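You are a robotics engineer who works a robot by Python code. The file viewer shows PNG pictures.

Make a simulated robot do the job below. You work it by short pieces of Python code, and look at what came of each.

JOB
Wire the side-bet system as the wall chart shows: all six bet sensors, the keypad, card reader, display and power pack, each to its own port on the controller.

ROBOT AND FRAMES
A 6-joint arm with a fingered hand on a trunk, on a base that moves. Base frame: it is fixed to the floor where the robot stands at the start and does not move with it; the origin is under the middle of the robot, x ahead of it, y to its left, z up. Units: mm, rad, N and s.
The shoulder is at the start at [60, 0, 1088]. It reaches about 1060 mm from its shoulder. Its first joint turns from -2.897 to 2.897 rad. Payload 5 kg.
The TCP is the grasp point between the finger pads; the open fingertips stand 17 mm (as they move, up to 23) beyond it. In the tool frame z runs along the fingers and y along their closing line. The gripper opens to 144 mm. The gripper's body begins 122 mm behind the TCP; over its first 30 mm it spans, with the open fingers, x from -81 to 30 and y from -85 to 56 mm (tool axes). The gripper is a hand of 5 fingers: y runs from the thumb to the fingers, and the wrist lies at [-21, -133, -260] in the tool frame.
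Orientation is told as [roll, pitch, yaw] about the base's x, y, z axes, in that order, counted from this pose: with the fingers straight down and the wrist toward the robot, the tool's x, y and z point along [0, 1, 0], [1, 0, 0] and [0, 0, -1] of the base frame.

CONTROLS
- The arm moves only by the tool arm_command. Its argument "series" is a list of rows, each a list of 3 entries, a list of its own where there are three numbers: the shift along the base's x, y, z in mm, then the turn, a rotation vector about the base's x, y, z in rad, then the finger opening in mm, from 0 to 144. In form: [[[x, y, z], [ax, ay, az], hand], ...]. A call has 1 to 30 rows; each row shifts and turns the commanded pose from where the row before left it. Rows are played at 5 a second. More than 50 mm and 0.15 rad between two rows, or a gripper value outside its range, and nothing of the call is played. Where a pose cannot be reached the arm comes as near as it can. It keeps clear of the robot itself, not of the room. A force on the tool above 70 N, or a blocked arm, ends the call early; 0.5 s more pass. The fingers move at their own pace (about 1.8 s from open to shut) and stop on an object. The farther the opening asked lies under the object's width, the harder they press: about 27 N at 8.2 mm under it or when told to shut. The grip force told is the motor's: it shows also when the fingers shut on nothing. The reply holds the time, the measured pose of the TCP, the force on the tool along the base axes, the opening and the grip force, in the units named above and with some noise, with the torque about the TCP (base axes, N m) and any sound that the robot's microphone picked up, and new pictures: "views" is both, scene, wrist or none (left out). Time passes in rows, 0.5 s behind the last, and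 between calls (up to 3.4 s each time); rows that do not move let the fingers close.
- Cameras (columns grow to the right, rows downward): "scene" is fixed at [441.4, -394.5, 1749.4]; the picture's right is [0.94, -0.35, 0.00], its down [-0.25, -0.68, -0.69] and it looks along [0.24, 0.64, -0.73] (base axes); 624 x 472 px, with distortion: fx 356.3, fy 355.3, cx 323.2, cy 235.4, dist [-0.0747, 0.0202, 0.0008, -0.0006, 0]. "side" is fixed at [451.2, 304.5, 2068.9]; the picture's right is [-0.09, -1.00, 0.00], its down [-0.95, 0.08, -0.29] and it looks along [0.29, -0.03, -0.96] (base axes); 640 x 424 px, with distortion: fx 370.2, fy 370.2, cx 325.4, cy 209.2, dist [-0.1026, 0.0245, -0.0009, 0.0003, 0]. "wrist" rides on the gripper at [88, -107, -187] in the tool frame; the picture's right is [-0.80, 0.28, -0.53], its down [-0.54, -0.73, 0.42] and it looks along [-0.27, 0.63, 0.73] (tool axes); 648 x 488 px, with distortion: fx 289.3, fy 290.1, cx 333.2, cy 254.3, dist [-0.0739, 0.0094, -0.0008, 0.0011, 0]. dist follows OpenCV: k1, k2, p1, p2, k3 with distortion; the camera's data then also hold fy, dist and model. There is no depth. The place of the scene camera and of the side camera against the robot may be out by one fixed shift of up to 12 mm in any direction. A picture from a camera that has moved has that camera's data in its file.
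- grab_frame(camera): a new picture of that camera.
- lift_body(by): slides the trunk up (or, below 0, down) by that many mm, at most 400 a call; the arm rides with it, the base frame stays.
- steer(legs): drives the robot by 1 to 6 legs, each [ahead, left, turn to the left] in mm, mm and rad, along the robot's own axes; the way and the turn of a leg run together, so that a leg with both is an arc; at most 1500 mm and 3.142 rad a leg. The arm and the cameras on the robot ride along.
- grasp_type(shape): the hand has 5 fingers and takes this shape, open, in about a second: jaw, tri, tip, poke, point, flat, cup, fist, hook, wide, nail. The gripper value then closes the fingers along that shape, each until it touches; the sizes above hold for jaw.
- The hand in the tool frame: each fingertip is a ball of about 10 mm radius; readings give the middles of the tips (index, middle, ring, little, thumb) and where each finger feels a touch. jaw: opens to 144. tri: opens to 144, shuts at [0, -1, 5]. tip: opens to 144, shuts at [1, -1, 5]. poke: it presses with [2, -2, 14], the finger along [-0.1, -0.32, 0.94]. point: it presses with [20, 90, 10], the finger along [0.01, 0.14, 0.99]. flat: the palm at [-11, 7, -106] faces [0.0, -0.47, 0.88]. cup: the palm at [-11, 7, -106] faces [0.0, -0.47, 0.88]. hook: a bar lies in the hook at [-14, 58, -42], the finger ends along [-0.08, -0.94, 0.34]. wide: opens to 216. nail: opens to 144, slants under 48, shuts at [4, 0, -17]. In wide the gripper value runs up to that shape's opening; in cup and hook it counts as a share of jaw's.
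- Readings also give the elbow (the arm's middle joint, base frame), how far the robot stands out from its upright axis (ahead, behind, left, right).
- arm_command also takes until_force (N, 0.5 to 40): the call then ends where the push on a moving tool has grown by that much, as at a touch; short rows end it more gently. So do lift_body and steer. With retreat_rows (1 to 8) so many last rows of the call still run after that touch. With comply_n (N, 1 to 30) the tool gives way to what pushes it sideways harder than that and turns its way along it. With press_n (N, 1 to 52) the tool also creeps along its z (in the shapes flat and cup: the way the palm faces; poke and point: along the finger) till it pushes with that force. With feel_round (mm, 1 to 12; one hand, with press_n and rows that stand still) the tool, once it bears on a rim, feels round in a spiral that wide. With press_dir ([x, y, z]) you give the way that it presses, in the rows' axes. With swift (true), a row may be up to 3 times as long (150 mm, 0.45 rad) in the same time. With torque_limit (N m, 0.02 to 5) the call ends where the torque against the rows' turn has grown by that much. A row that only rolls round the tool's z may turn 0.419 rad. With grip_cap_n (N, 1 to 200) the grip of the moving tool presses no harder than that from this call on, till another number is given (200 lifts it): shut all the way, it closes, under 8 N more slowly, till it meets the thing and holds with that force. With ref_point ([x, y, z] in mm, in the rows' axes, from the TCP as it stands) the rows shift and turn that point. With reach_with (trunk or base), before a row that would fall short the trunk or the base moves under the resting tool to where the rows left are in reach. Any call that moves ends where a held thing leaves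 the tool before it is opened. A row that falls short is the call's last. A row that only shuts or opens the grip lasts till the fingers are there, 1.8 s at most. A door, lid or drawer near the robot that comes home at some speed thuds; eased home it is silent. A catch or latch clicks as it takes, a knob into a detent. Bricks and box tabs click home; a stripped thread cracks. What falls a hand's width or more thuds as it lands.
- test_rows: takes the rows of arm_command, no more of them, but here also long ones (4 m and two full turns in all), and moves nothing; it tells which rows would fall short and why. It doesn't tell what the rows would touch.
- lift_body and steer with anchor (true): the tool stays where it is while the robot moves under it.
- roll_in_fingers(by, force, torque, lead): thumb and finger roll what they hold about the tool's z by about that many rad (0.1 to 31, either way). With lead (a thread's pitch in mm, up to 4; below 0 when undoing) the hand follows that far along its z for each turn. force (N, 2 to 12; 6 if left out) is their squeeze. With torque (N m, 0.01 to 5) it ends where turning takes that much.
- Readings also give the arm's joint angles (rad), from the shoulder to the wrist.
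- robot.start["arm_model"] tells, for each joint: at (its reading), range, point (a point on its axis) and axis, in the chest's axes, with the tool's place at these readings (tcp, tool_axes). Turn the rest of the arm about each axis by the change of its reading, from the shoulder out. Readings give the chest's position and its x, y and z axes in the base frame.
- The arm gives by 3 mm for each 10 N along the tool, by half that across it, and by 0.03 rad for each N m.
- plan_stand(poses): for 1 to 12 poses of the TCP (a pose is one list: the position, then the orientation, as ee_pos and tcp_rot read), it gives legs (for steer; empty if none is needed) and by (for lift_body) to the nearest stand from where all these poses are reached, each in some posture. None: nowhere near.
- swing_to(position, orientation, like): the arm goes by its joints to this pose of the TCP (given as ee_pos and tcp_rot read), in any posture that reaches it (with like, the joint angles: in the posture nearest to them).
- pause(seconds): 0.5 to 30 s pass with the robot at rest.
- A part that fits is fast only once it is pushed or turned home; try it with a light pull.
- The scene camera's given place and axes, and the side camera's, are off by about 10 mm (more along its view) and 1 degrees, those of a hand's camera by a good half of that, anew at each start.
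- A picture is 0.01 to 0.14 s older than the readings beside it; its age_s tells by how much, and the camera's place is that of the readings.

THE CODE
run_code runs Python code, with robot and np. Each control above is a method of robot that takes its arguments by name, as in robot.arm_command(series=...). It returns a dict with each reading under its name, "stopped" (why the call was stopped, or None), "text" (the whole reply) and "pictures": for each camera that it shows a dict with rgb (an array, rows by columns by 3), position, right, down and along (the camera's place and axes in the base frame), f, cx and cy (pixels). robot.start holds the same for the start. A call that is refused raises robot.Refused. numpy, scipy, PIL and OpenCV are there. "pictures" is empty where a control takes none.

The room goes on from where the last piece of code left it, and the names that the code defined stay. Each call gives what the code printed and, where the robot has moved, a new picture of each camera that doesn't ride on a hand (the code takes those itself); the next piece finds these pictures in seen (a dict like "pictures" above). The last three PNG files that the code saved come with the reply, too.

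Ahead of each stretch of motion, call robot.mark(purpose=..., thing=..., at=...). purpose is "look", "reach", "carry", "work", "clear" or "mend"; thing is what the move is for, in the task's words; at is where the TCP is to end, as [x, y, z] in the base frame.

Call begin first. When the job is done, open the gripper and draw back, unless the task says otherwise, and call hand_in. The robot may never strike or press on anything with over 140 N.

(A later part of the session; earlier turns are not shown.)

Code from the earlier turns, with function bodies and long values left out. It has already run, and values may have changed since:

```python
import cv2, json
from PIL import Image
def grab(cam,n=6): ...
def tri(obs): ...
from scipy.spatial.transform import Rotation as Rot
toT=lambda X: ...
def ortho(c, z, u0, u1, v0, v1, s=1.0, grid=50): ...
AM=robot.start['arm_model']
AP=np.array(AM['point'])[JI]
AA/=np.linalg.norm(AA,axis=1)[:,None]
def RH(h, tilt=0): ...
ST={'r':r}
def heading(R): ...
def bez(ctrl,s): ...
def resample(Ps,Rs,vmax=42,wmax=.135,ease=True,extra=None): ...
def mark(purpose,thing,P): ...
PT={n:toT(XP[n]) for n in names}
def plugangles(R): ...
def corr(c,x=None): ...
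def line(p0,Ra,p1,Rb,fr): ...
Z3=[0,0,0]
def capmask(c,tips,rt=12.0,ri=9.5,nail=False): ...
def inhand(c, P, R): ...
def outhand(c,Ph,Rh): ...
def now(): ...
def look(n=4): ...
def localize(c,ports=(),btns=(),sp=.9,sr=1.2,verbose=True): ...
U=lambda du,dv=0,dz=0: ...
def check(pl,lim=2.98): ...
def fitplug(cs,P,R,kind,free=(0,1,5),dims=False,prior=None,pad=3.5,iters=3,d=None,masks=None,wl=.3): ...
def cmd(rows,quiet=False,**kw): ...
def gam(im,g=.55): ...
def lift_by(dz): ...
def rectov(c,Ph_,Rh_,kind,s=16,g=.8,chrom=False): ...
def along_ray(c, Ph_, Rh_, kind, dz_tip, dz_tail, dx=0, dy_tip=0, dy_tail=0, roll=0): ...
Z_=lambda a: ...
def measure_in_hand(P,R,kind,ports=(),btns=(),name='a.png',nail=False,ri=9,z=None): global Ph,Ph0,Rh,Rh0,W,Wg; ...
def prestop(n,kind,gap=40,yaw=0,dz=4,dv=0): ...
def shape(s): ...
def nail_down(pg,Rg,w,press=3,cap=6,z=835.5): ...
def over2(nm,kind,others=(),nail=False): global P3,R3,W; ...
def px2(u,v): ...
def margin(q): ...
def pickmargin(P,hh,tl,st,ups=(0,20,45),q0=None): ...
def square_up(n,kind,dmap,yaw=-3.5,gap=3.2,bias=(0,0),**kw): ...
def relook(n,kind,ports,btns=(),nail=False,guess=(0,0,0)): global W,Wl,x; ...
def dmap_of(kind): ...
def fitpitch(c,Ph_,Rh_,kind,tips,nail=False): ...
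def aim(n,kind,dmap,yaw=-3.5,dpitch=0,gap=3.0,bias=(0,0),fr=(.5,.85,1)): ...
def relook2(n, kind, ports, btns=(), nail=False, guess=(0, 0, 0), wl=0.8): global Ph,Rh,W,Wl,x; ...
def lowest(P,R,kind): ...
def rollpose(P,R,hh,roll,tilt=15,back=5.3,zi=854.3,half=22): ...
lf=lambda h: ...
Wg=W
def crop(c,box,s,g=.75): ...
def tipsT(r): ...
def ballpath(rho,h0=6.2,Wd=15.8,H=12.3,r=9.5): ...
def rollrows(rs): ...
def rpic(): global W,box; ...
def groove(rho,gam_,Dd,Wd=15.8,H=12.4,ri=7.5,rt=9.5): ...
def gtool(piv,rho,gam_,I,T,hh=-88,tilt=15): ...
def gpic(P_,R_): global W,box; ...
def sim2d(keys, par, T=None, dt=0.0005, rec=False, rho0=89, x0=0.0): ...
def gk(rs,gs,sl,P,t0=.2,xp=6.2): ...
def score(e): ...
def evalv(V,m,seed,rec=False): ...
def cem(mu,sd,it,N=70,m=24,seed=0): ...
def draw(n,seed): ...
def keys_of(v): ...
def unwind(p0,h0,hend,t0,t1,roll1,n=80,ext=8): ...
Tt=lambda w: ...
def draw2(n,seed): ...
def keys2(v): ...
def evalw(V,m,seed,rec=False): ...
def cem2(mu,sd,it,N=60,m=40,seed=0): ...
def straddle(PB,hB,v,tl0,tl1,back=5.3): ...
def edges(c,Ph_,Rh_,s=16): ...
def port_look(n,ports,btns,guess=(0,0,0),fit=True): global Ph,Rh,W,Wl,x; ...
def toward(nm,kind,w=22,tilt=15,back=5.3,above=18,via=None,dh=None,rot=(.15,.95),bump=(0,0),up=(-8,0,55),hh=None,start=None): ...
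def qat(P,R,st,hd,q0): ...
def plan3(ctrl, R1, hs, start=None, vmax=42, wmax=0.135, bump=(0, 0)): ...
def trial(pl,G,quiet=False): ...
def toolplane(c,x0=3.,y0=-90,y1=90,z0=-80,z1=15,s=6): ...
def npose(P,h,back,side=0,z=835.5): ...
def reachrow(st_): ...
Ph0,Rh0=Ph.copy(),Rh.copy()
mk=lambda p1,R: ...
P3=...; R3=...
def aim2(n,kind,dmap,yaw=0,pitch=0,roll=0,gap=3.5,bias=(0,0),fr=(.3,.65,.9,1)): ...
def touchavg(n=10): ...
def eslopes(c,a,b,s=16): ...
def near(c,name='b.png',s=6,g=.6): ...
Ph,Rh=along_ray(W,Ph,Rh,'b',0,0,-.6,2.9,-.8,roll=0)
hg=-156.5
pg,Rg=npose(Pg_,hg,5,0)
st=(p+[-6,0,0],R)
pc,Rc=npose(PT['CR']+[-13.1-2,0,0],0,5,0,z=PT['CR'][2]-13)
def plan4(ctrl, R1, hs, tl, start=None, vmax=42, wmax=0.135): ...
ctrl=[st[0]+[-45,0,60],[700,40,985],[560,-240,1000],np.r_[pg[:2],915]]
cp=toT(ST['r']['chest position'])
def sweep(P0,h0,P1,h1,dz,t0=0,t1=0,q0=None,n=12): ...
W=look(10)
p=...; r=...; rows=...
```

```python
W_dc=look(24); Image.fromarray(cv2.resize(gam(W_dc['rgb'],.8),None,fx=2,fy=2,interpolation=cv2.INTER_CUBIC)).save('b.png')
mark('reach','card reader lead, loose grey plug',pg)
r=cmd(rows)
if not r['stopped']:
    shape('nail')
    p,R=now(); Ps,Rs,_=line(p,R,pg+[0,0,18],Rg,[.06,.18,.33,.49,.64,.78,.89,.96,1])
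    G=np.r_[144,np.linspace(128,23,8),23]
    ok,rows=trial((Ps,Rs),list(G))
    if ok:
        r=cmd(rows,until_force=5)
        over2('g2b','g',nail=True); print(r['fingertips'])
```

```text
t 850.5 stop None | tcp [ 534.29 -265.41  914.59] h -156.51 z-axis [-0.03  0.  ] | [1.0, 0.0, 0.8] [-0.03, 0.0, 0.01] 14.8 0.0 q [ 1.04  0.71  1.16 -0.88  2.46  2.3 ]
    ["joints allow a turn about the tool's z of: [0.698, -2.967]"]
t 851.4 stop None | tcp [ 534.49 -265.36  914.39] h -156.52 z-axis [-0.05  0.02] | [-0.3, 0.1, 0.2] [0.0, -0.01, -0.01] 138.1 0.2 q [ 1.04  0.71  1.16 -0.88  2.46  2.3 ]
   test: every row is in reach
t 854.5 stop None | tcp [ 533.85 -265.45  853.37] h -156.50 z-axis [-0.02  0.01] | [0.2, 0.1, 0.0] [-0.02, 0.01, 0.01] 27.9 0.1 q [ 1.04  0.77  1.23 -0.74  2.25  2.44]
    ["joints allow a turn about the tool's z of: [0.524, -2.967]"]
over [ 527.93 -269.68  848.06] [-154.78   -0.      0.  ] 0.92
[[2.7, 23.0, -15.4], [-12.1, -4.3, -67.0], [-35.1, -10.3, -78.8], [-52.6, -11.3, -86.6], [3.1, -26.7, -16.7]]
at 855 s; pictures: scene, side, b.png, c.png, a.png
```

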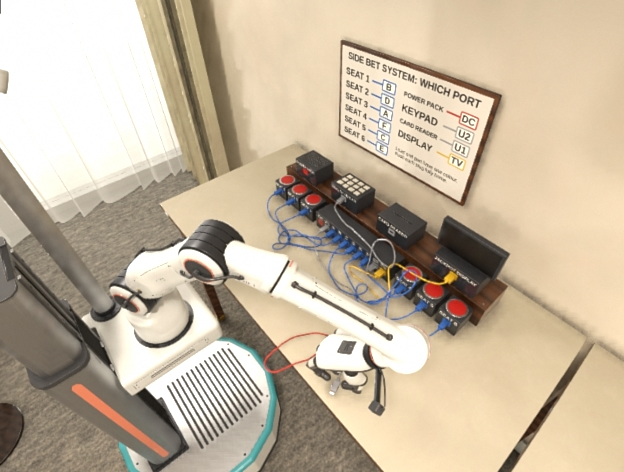

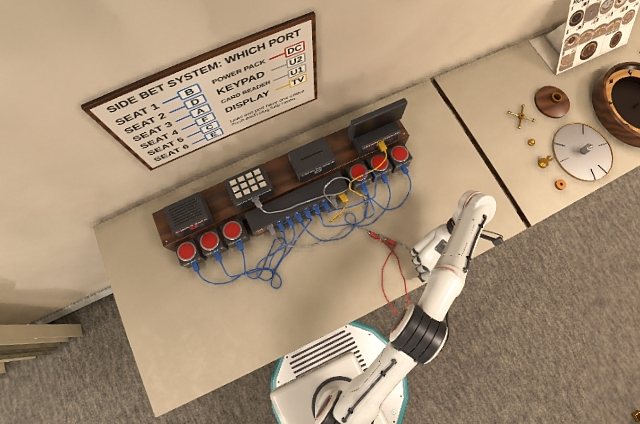

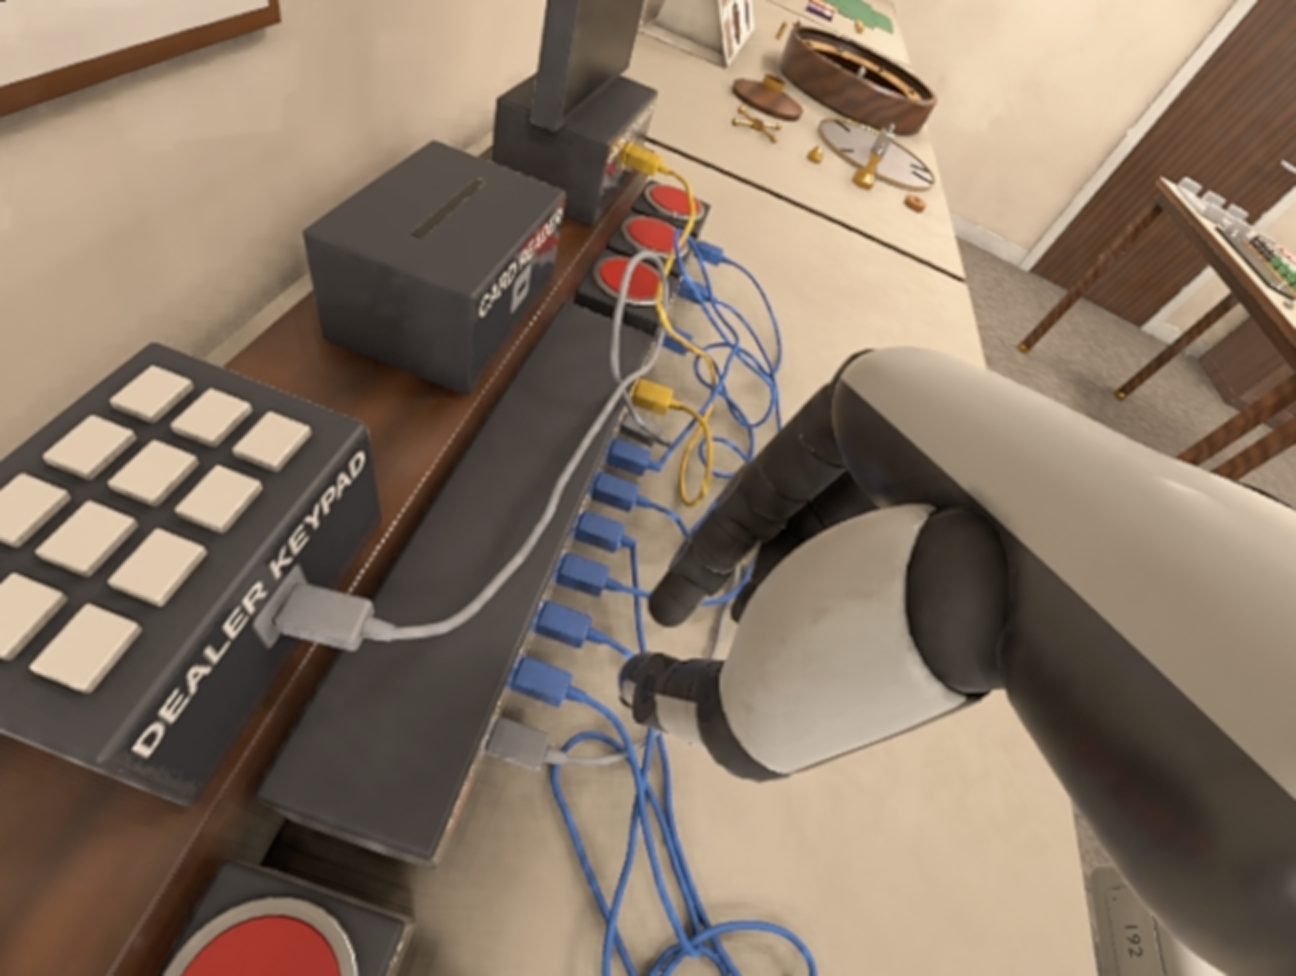

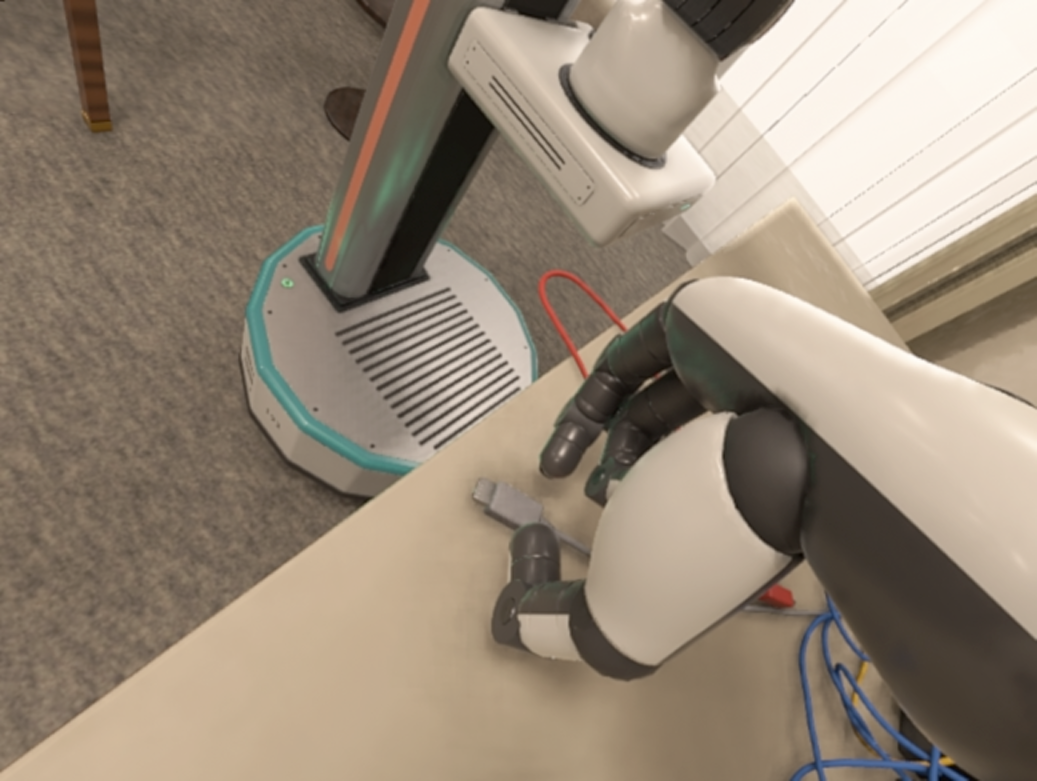

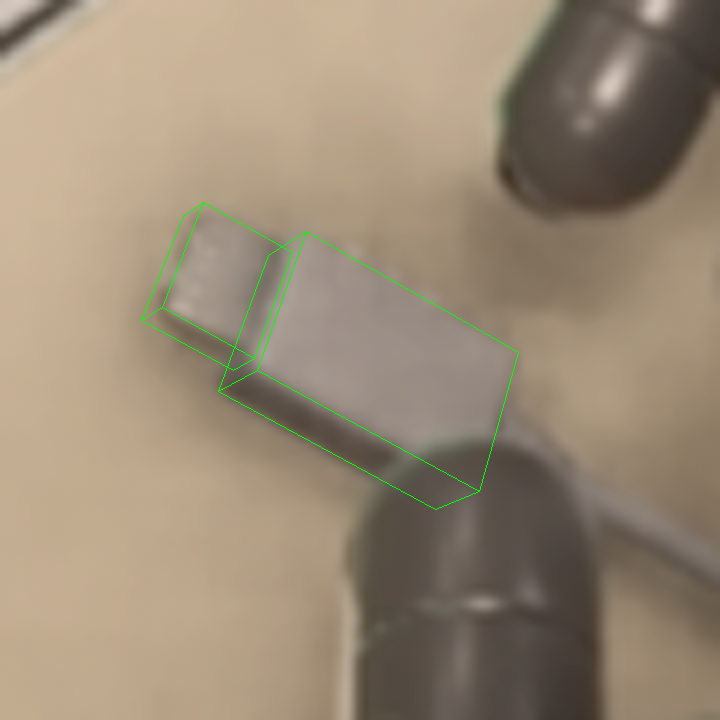

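```python
hg=plugangles(R3)[0]; pg,Rg=npose(P3,hg,5.5,0); print(pg); Pk,Rk=P3.copy(),R3.copy()
r=nail_down(pg,Rg,23)
if r: measure_in_hand(Pk,Rk,'g',nail=True)
```

```text
[ 535.82 -265.07  835.5 ]
t 855.7 stop None | tcp [ 536.04 -264.98  835.65] h -154.80 z-axis [0.03 0.01] | [0.1, -0.4, 0.3] [0.0, 0.01, 0.0] 23.3 0.0 q [ 1.04  0.78  1.24 -0.72  2.19  2.45]
    ["joints allow a turn about the tool's z of: [0.524, -2.967]"]
t 857.8 stop None | tcp [ 535.83 -264.86  833.09] h -154.82 z-axis [ 0.04 -0.01] | [-1.3, -1.5, 4.1] [0.01, 0.04, -0.01] 12.3 5.8 q [ 1.04  0.78  1.25 -0.71  2.18  2.46]
    ['mean force: [-0.14, 0.23, 2.16]', 'touch: [[6.2, 7.8, -12.2], -, -, -, [3.0, -11.0, -16.1]]', "joints allow a turn about the tool's z of: [0.524, -2.967]"]
[3.9, 15.4, -15.9] [3.0, -19.4, -18.3] [-1.8 -0.9  4.1] true [ 535.41 -264.6   833.73] read [ 534.87 -264.08  833.8 ]
plug [ 528.15 -269.66  848.06] [-152.74   -0.      0.  ] 0.99 Ph [  8.72  -1.51 -14.33] yaw in hand 2.1
at 858 s; pictures: scene, side, a.png
```

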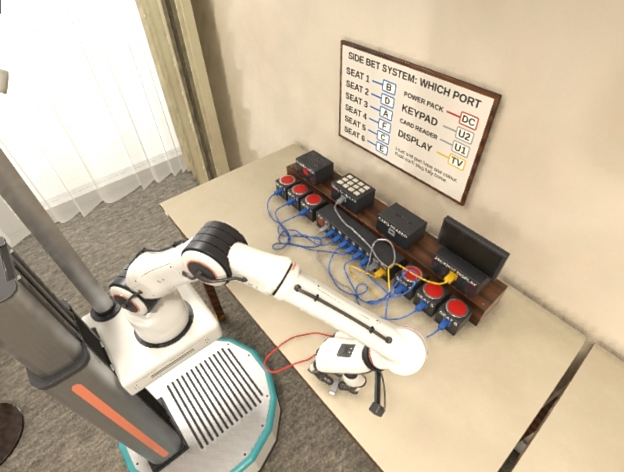

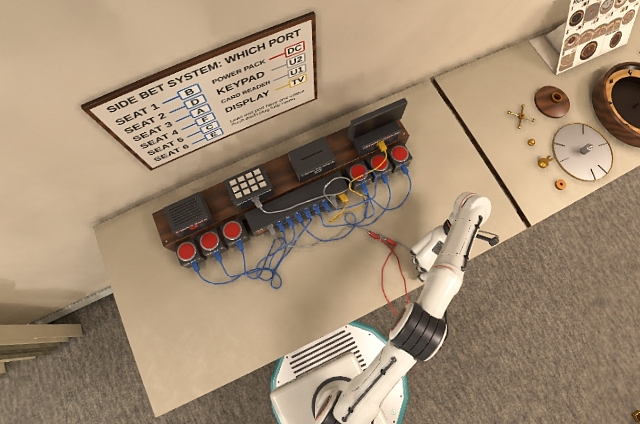

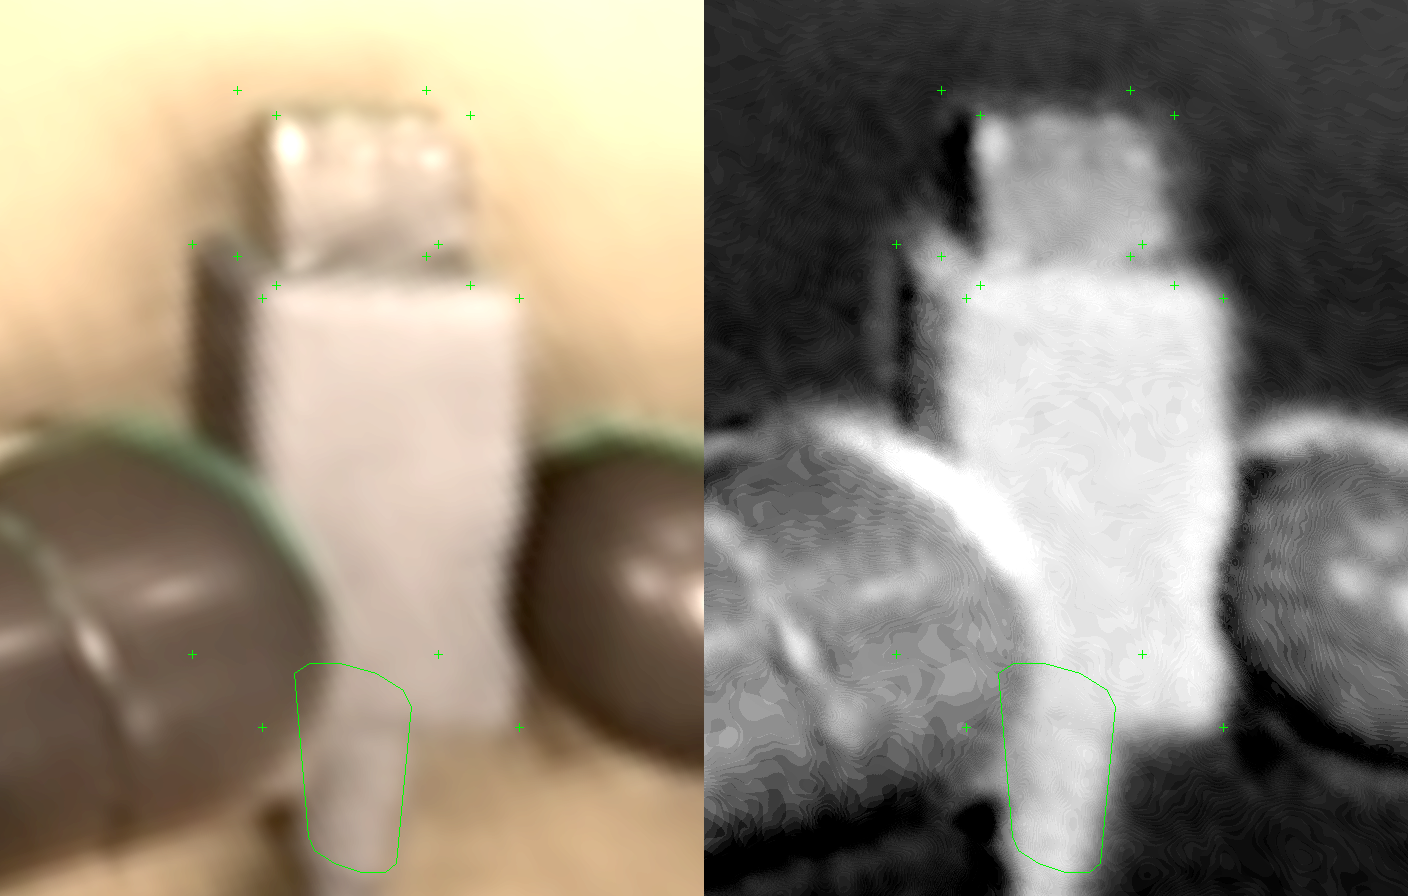

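```python
S=corr(grab('scene',24)); D=corr(grab('side',24))
def crop2(c,x0,y0,x1,y1,s): 
    im=cv2.resize(np.ascontiguousarray(c['rgb'][y0:y1,x0:x1]),None,fx=s,fy=s,interpolation=cv2.INTER_CUBIC); return gam(im,.8)
Image.fromarray(np.hstack([crop2(S,335,190,435,290,8),crop2(D,270,140,370,240,8)])).save('a.png')
```

```text
at 858 s; pictures: a.png
```

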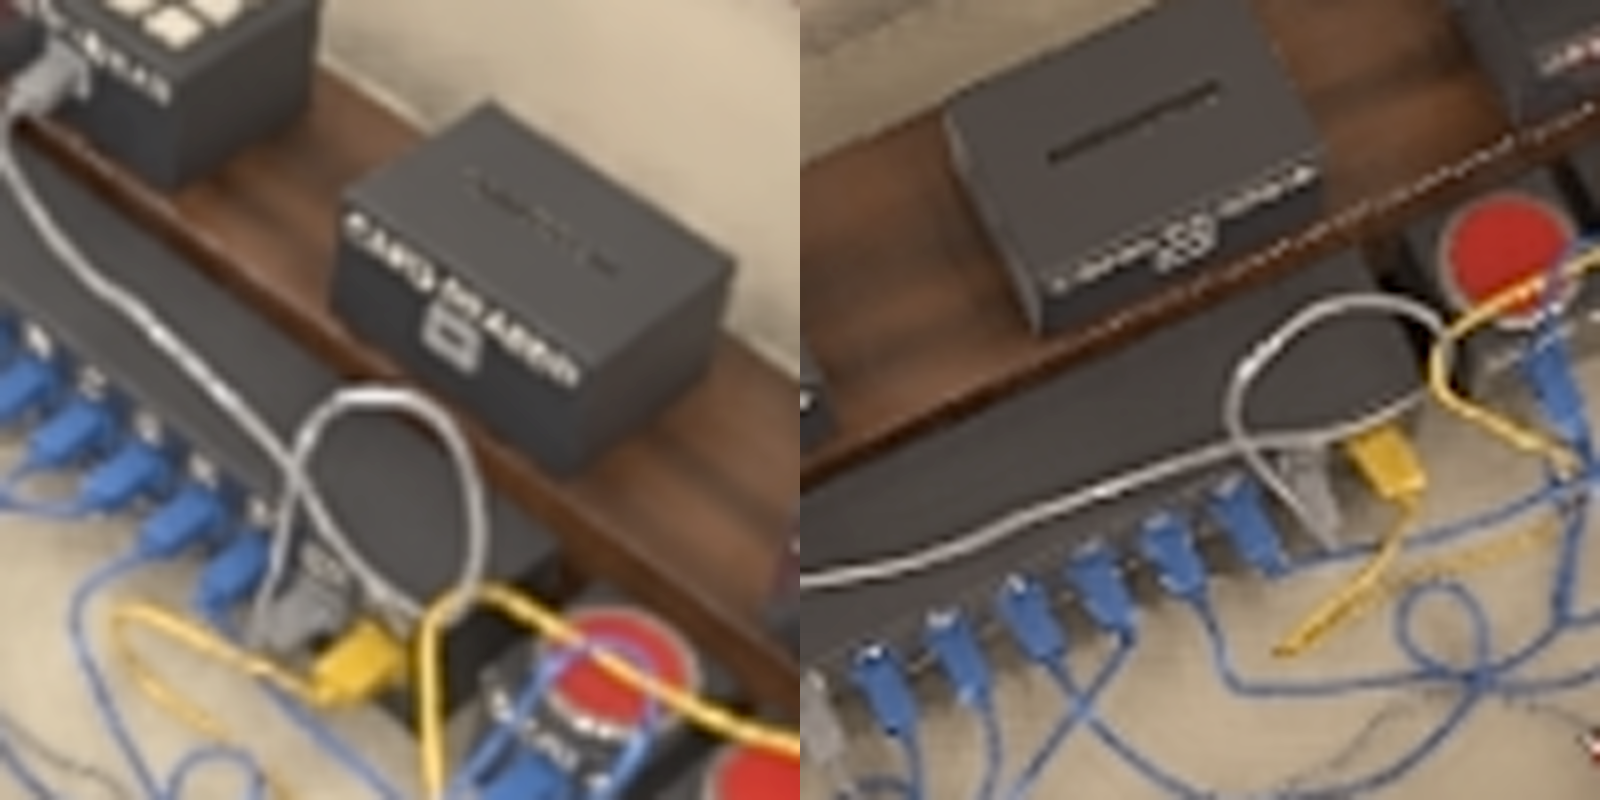

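```python
def poly(pts,x0,y0,s,n):
    p=(np.array(pts,float)+.5)/s-.5+[x0,y0]; L=np.r_[0,np.cumsum(np.linalg.norm(np.diff(p,axis=0),axis=1))]; t=np.linspace(0,L[-1],n)
    return np.c_[np.interp(t,L,p[:,0]),np.interp(t,L,p[:,1])]
def curve3(c1,p1,c2,p2,win=.15):
    out=[]
    for i,a in enumerate(p1):
        best=None
        for j,b in enumerate(p2):
            if abs(j/len(p2)-i/len(p1))>win: continue
            X,e=tri([(c1,a),(c2,b)]); e=np.linalg.norm(e)
            if best is None or e<best[0]: best=(e,toT(X))
        out.append(np.r_[best[1],best[0]])
    return np.array(out)
pS=poly([(160,335),(295,470),(345,555),(400,610),(440,612),(472,580),(478,510),(450,430),(405,395),(345,397),(305,440),(285,520),(262,630)],335,190,8,16)
pD=poly(np.array([(1000,520),(1130,480),(1240,447),(1340,432),(1410,405),(1445,370),(1440,325),(1400,300),(1340,302),(1275,335),(1238,385),(1238,445),(1330,540)])-[800,0],270,140,8,120)
print(curve3(S,pS,D,pD,.12).round(0))
pS=poly([(795,740),(700,715),(570,635),(485,592),(435,620),(428,700),(432,790)],335,190,8,6); pD=poly(np.array([(1680,215),(1600,258),(1460,330),(1438,365),(1445,400),(1570,465)])-[800,0],270,140,8,80)
print(curve3(S,pS,D,pD,.3).round(0))
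```

```text
[[ 885.   34.  937.    0.]
 [ 882.    5.  935.    0.]
 [ 876.  -27.  937.    0.]
 [ 868.  -58.  941.    0.]
 [ 867.  -79.  928.    0.]
 [ 867. -101.  917.    0.]
 [ 866. -128.  925.    0.]
 [ 875. -139.  947.    0.]
 [ 883. -131.  971.    0.]
 [ 897. -107.  975.    0.]
 [ 849. -118. 1040.    0.]
 [ 891.  -61.  971.    0.]
 [ 880.  -50.  945.    0.]
 [ 873.  -52.  917.    0.]
 [ 859.  -61.  897.    0.]
 [ 844.  -70.  878.    0.]]
[[ 891. -260.  948.    6.]
 [ 876. -235.  962.    0.]
 [ 876. -192.  956.    0.]
 [ 876. -146.  944.    0.]
 [ 858. -142.  906.    0.]
 [ 834. -168.  883.    0.]]
at 858 s; pictures: none, as the robot has not moved
```

```python
p,R=now(); pe,Re=prestop('CR','g',gap=10,yaw=-1,dz=2.0); print(pe,heading(Re))
Pl=np.array([p,p+[0,0,3],p+[0,0,9],p+[1,0,18]]); st=(Pl[-1],R)
pl=plan3([st[0]+[15,0,70],[700,-300,1010],[850,-70,1035],pe+[-3,0,55],pe],Re,[(0,hg),(.08,hg+4),(.4,-75),(.72,-8),(.85,heading(Re)-.3),(1,heading(Re))],start=st,vmax=38)
check(pl); Ps=np.vstack([Pl[:-1],pl[0]]); Rs=np.concatenate([[R]*3,pl[1]])
for P_,R_ in list(zip(Ps,Rs))[3::2]+[(Ps[-1],Rs[-1])]: print((P_+R_@Ph).round(0),round(heading(R_)))
ok,rows=trial((Ps,Rs),0); print(len(rows))
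```

```text
[908.56 -60.79 950.91] -3.108271792769374
rows 24 maxerr 0.0 max dq 0.15 qmax [ 1.04  0.78  1.35 -0.71  2.57  2.46] qmin [ 0.19  0.45  1.03 -1.32  1.49  1.15] end [ 0.19  0.58  1.28 -1.11  1.49  1.21]
[ 530. -270.  865.] -155
[ 551. -272.  903.] -148
[ 583. -270.  932.] -133
[ 612. -264.  951.] -118
[ 642. -254.  967.] -103
[ 673. -240.  981.] -88
[ 710. -219.  995.] -73
[ 746. -195. 1007.] -58
[ 779. -171. 1014.] -43
[ 811. -144. 1018.] -28
[ 848. -112. 1019.] -13
[ 902.  -68. 1000.] -3
[917. -60. 965.] -3
[917. -60. 965.] -3
   test: every row is in reach
27
at 858 s; pictures: scene, side
```

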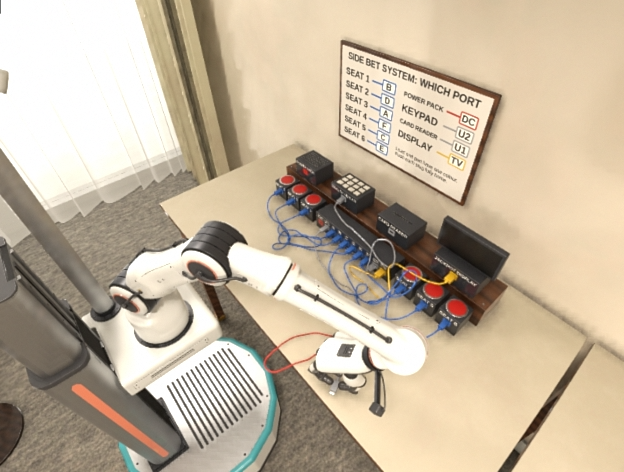

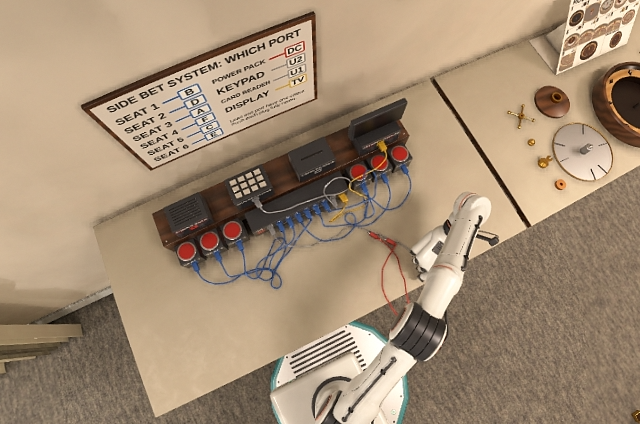

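```python
mark('carry','card reader lead to the card reader',pe)
r=cmd(rows,grip_cap_n=10)
W=look(16); Image.fromarray(cv2.resize(gam(W['rgb'],.8),None,fx=2,fy=2,interpolation=cv2.INTER_CUBIC)).save('c.png')
Wl,x=localize(W,['CR'],[],sp=1.2); P_,R_=outhand(Wl,Ph,Rh); print('tip-port',(P_+R_@[23.6,0,0]-PT['CR']).round(2),plugangles(R_).round(1),dmap_of('g').round(2),r['fingertips'][0],r['fingertips'][4])
Image.fromarray(np.hstack([rectov(W,Ph,Rh,'g'),rectov(W,Ph,Rh,'g',chrom=True)])).save('a.png'); near(W)
```

```text
t 864.2 stop None | tcp [908.36 -60.33 950.96] h -2.98 z-axis [0.01 0.04] | [0.3, -0.5, -0.4] [0.02, -0.01, 0.01] 11.6 10.3 q [ 0.19  0.57  1.3  -1.1   1.47  1.22]
    ['touch: [[3.8, 8.7, -15.4], -, -, -, [2.5, -9.1, -15.5]]', "joints allow a turn about the tool's z of: [0.698, -2.967]"]
loc [-5.89  0.78 -0.08 -0.01 -0.01  0.03] {'CR': [0.4, 0.7]}
tip-port [-16.35   1.91   2.04] [-0.8  0.1 -0. ] [-5.89  0.78 -0.08] [3.9, 15.4, -15.9] [3.9, -17.8, -18.2]
at 864 s; pictures: scene, side, c.png, a.png, b.png
```

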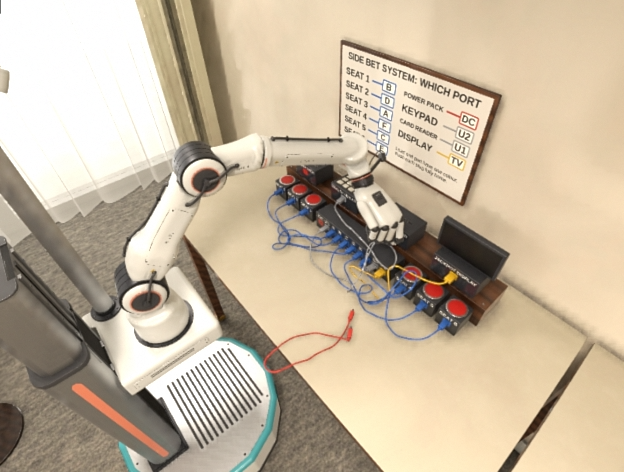

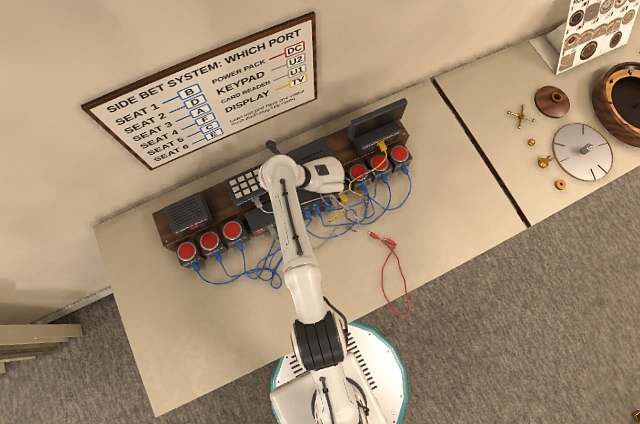

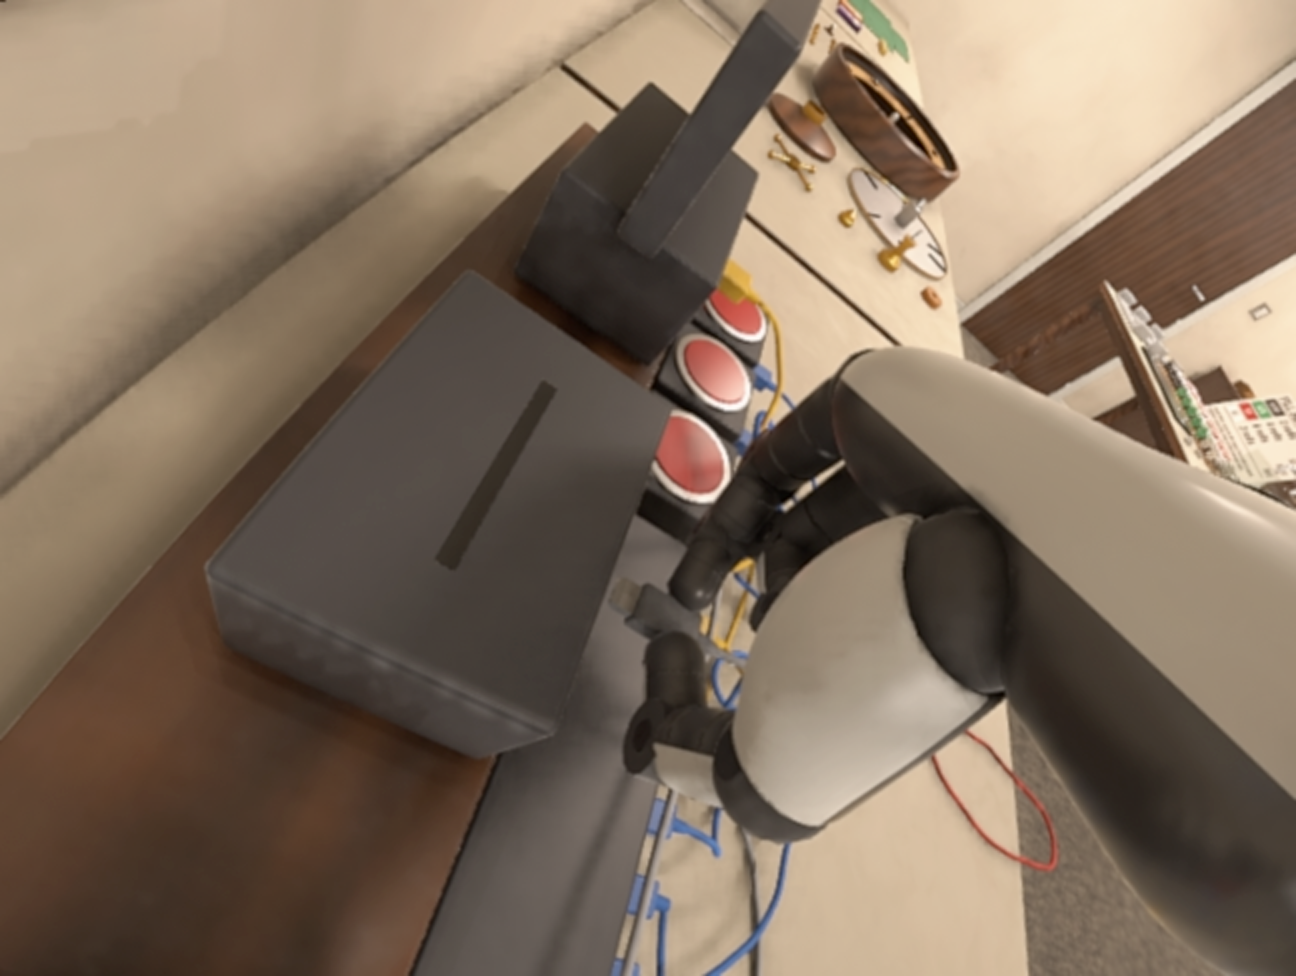

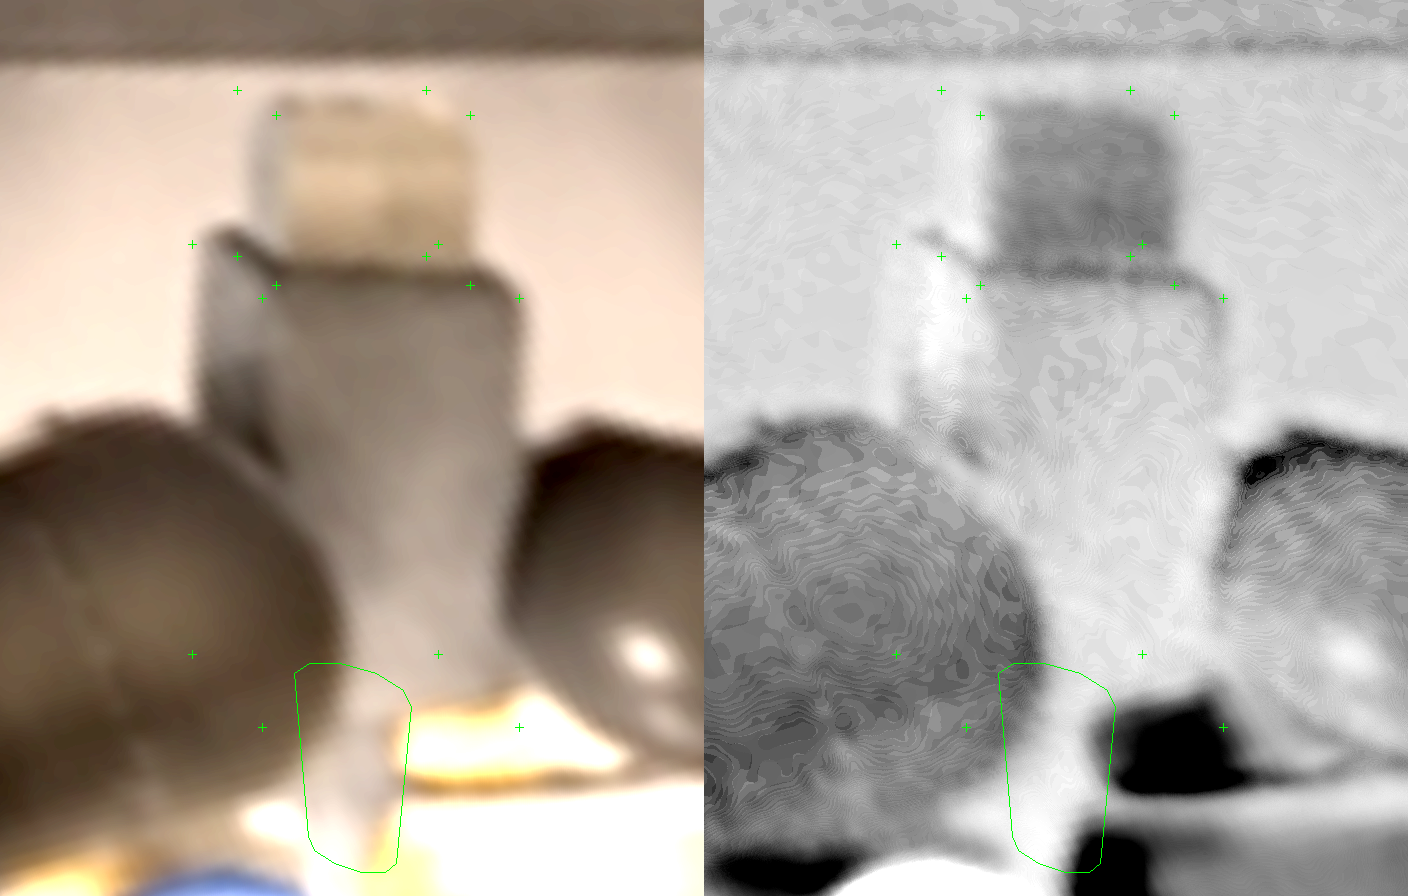

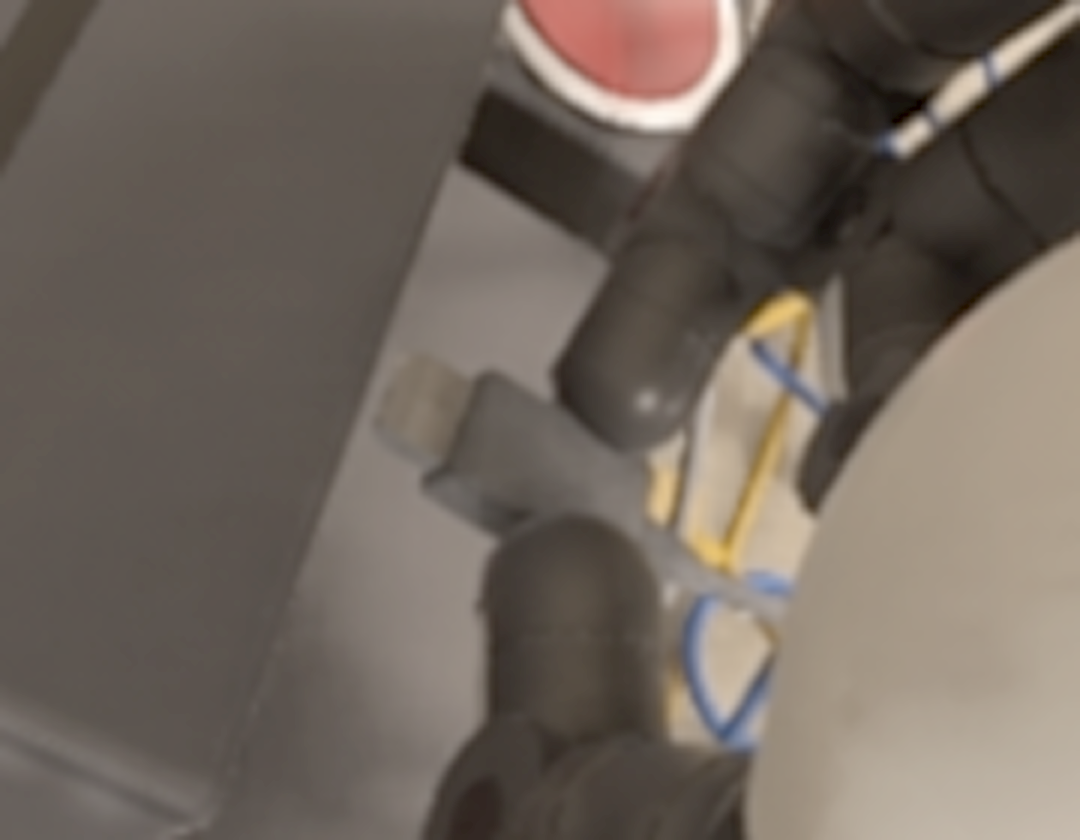

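```python
W=look(32)
Wd,xd=localize(W_dc,['CR'],[],sp=1.2)
Wb,xb=localize(W,[],['S5'],sp=1.2)
im1=gam(ortho(Wd,996.8,935,1045,-135,15,5,grid=10),.6); im2=gam(ortho(W,996.8,935,1045,-135,15,5,grid=10),.6)
Image.fromarray(np.hstack([im1,im2])).save('b.png')
def topedges(c,z=996.8,s=8):
    im=ortho(c,z,935,1045,-135,15,s,grid=0).astype(float).sum(2); L=cv2.GaussianBlur(np.log(im+10),(0,0),1.5); o={}
    def pk(v,a,b):
        g=np.abs(np.gradient(v))[a:b]; g=np.clip(g-.5*g.max(),0,None); return a+(g*np.arange(len(g))).sum()/g.sum()
    Y=lambda u:int((1045-u)*s); X=lambda v:int((15-v)*s)
    o['front']=[round(1045-pk(L[:,X(v+6):X(v-6)].mean(1),Y(957),Y(946))/s,2) for v in(-30,-60,-90)]
    return o
print(topedges(Wd),topedges(W))
m=capmask(W,ST['r']['fingertips'],12,9,nail=True)
Pa,Ra=outhand(W,*along_ray(W,Ph0,Rh0,'g',-1.3,-1.3,.9,-.3,0))
for fr,pr in (((0,1,5),None),((0,1,4,5),[2,2,2,5,5,5]),((0,1,3,4,5),[2,2,2,5,5,5])):
    P1,R1,d1,q=fitplug(W,Pa,Ra,'g',free=fr,prior=pr,iters=2,masks=[m]); print((P1-Pa).round(2),plugangles(R1).round(1),'tip',(P1+R1@[23.6,0,0]-PT['CR']).round(2),round(q,2))
Image.fromarray(np.hstack([rectov(Wg,Ph0,Rh0,'g'),rectov(W,*inhand(W,Pa,Ra),'g')])).save('a.png')
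```

```text
loc [-0.33  0.18 -0.4   0.07  0.05 -0.03] {'CR': [0.0, 0.1]}
loc [0. 0. 0. 0. 0. 0.] {'S5': [0.0, 0.0]}
{'front': [np.float64(947.81), np.float64(947.77), np.float64(947.9)]} {'front': [np.float64(953.69), np.float64(953.65), np.float64(953.59)]}
[-1.52 -3.82  0.  ] [ 8.2  0.1 -0.1] tip [-11.92   0.13   0.81] 9.22
[-2.86 -4.09  0.  ] [ -5.9 -22.7  -1. ] tip [-14.97  -5.77  -8.34] 8.73
[-2.47 -4.08  0.  ] [ -2.7 -16.6  21.9] tip [-13.63  -4.58  -5.94] 8.25
at 864 s; pictures: b.png, a.png
```

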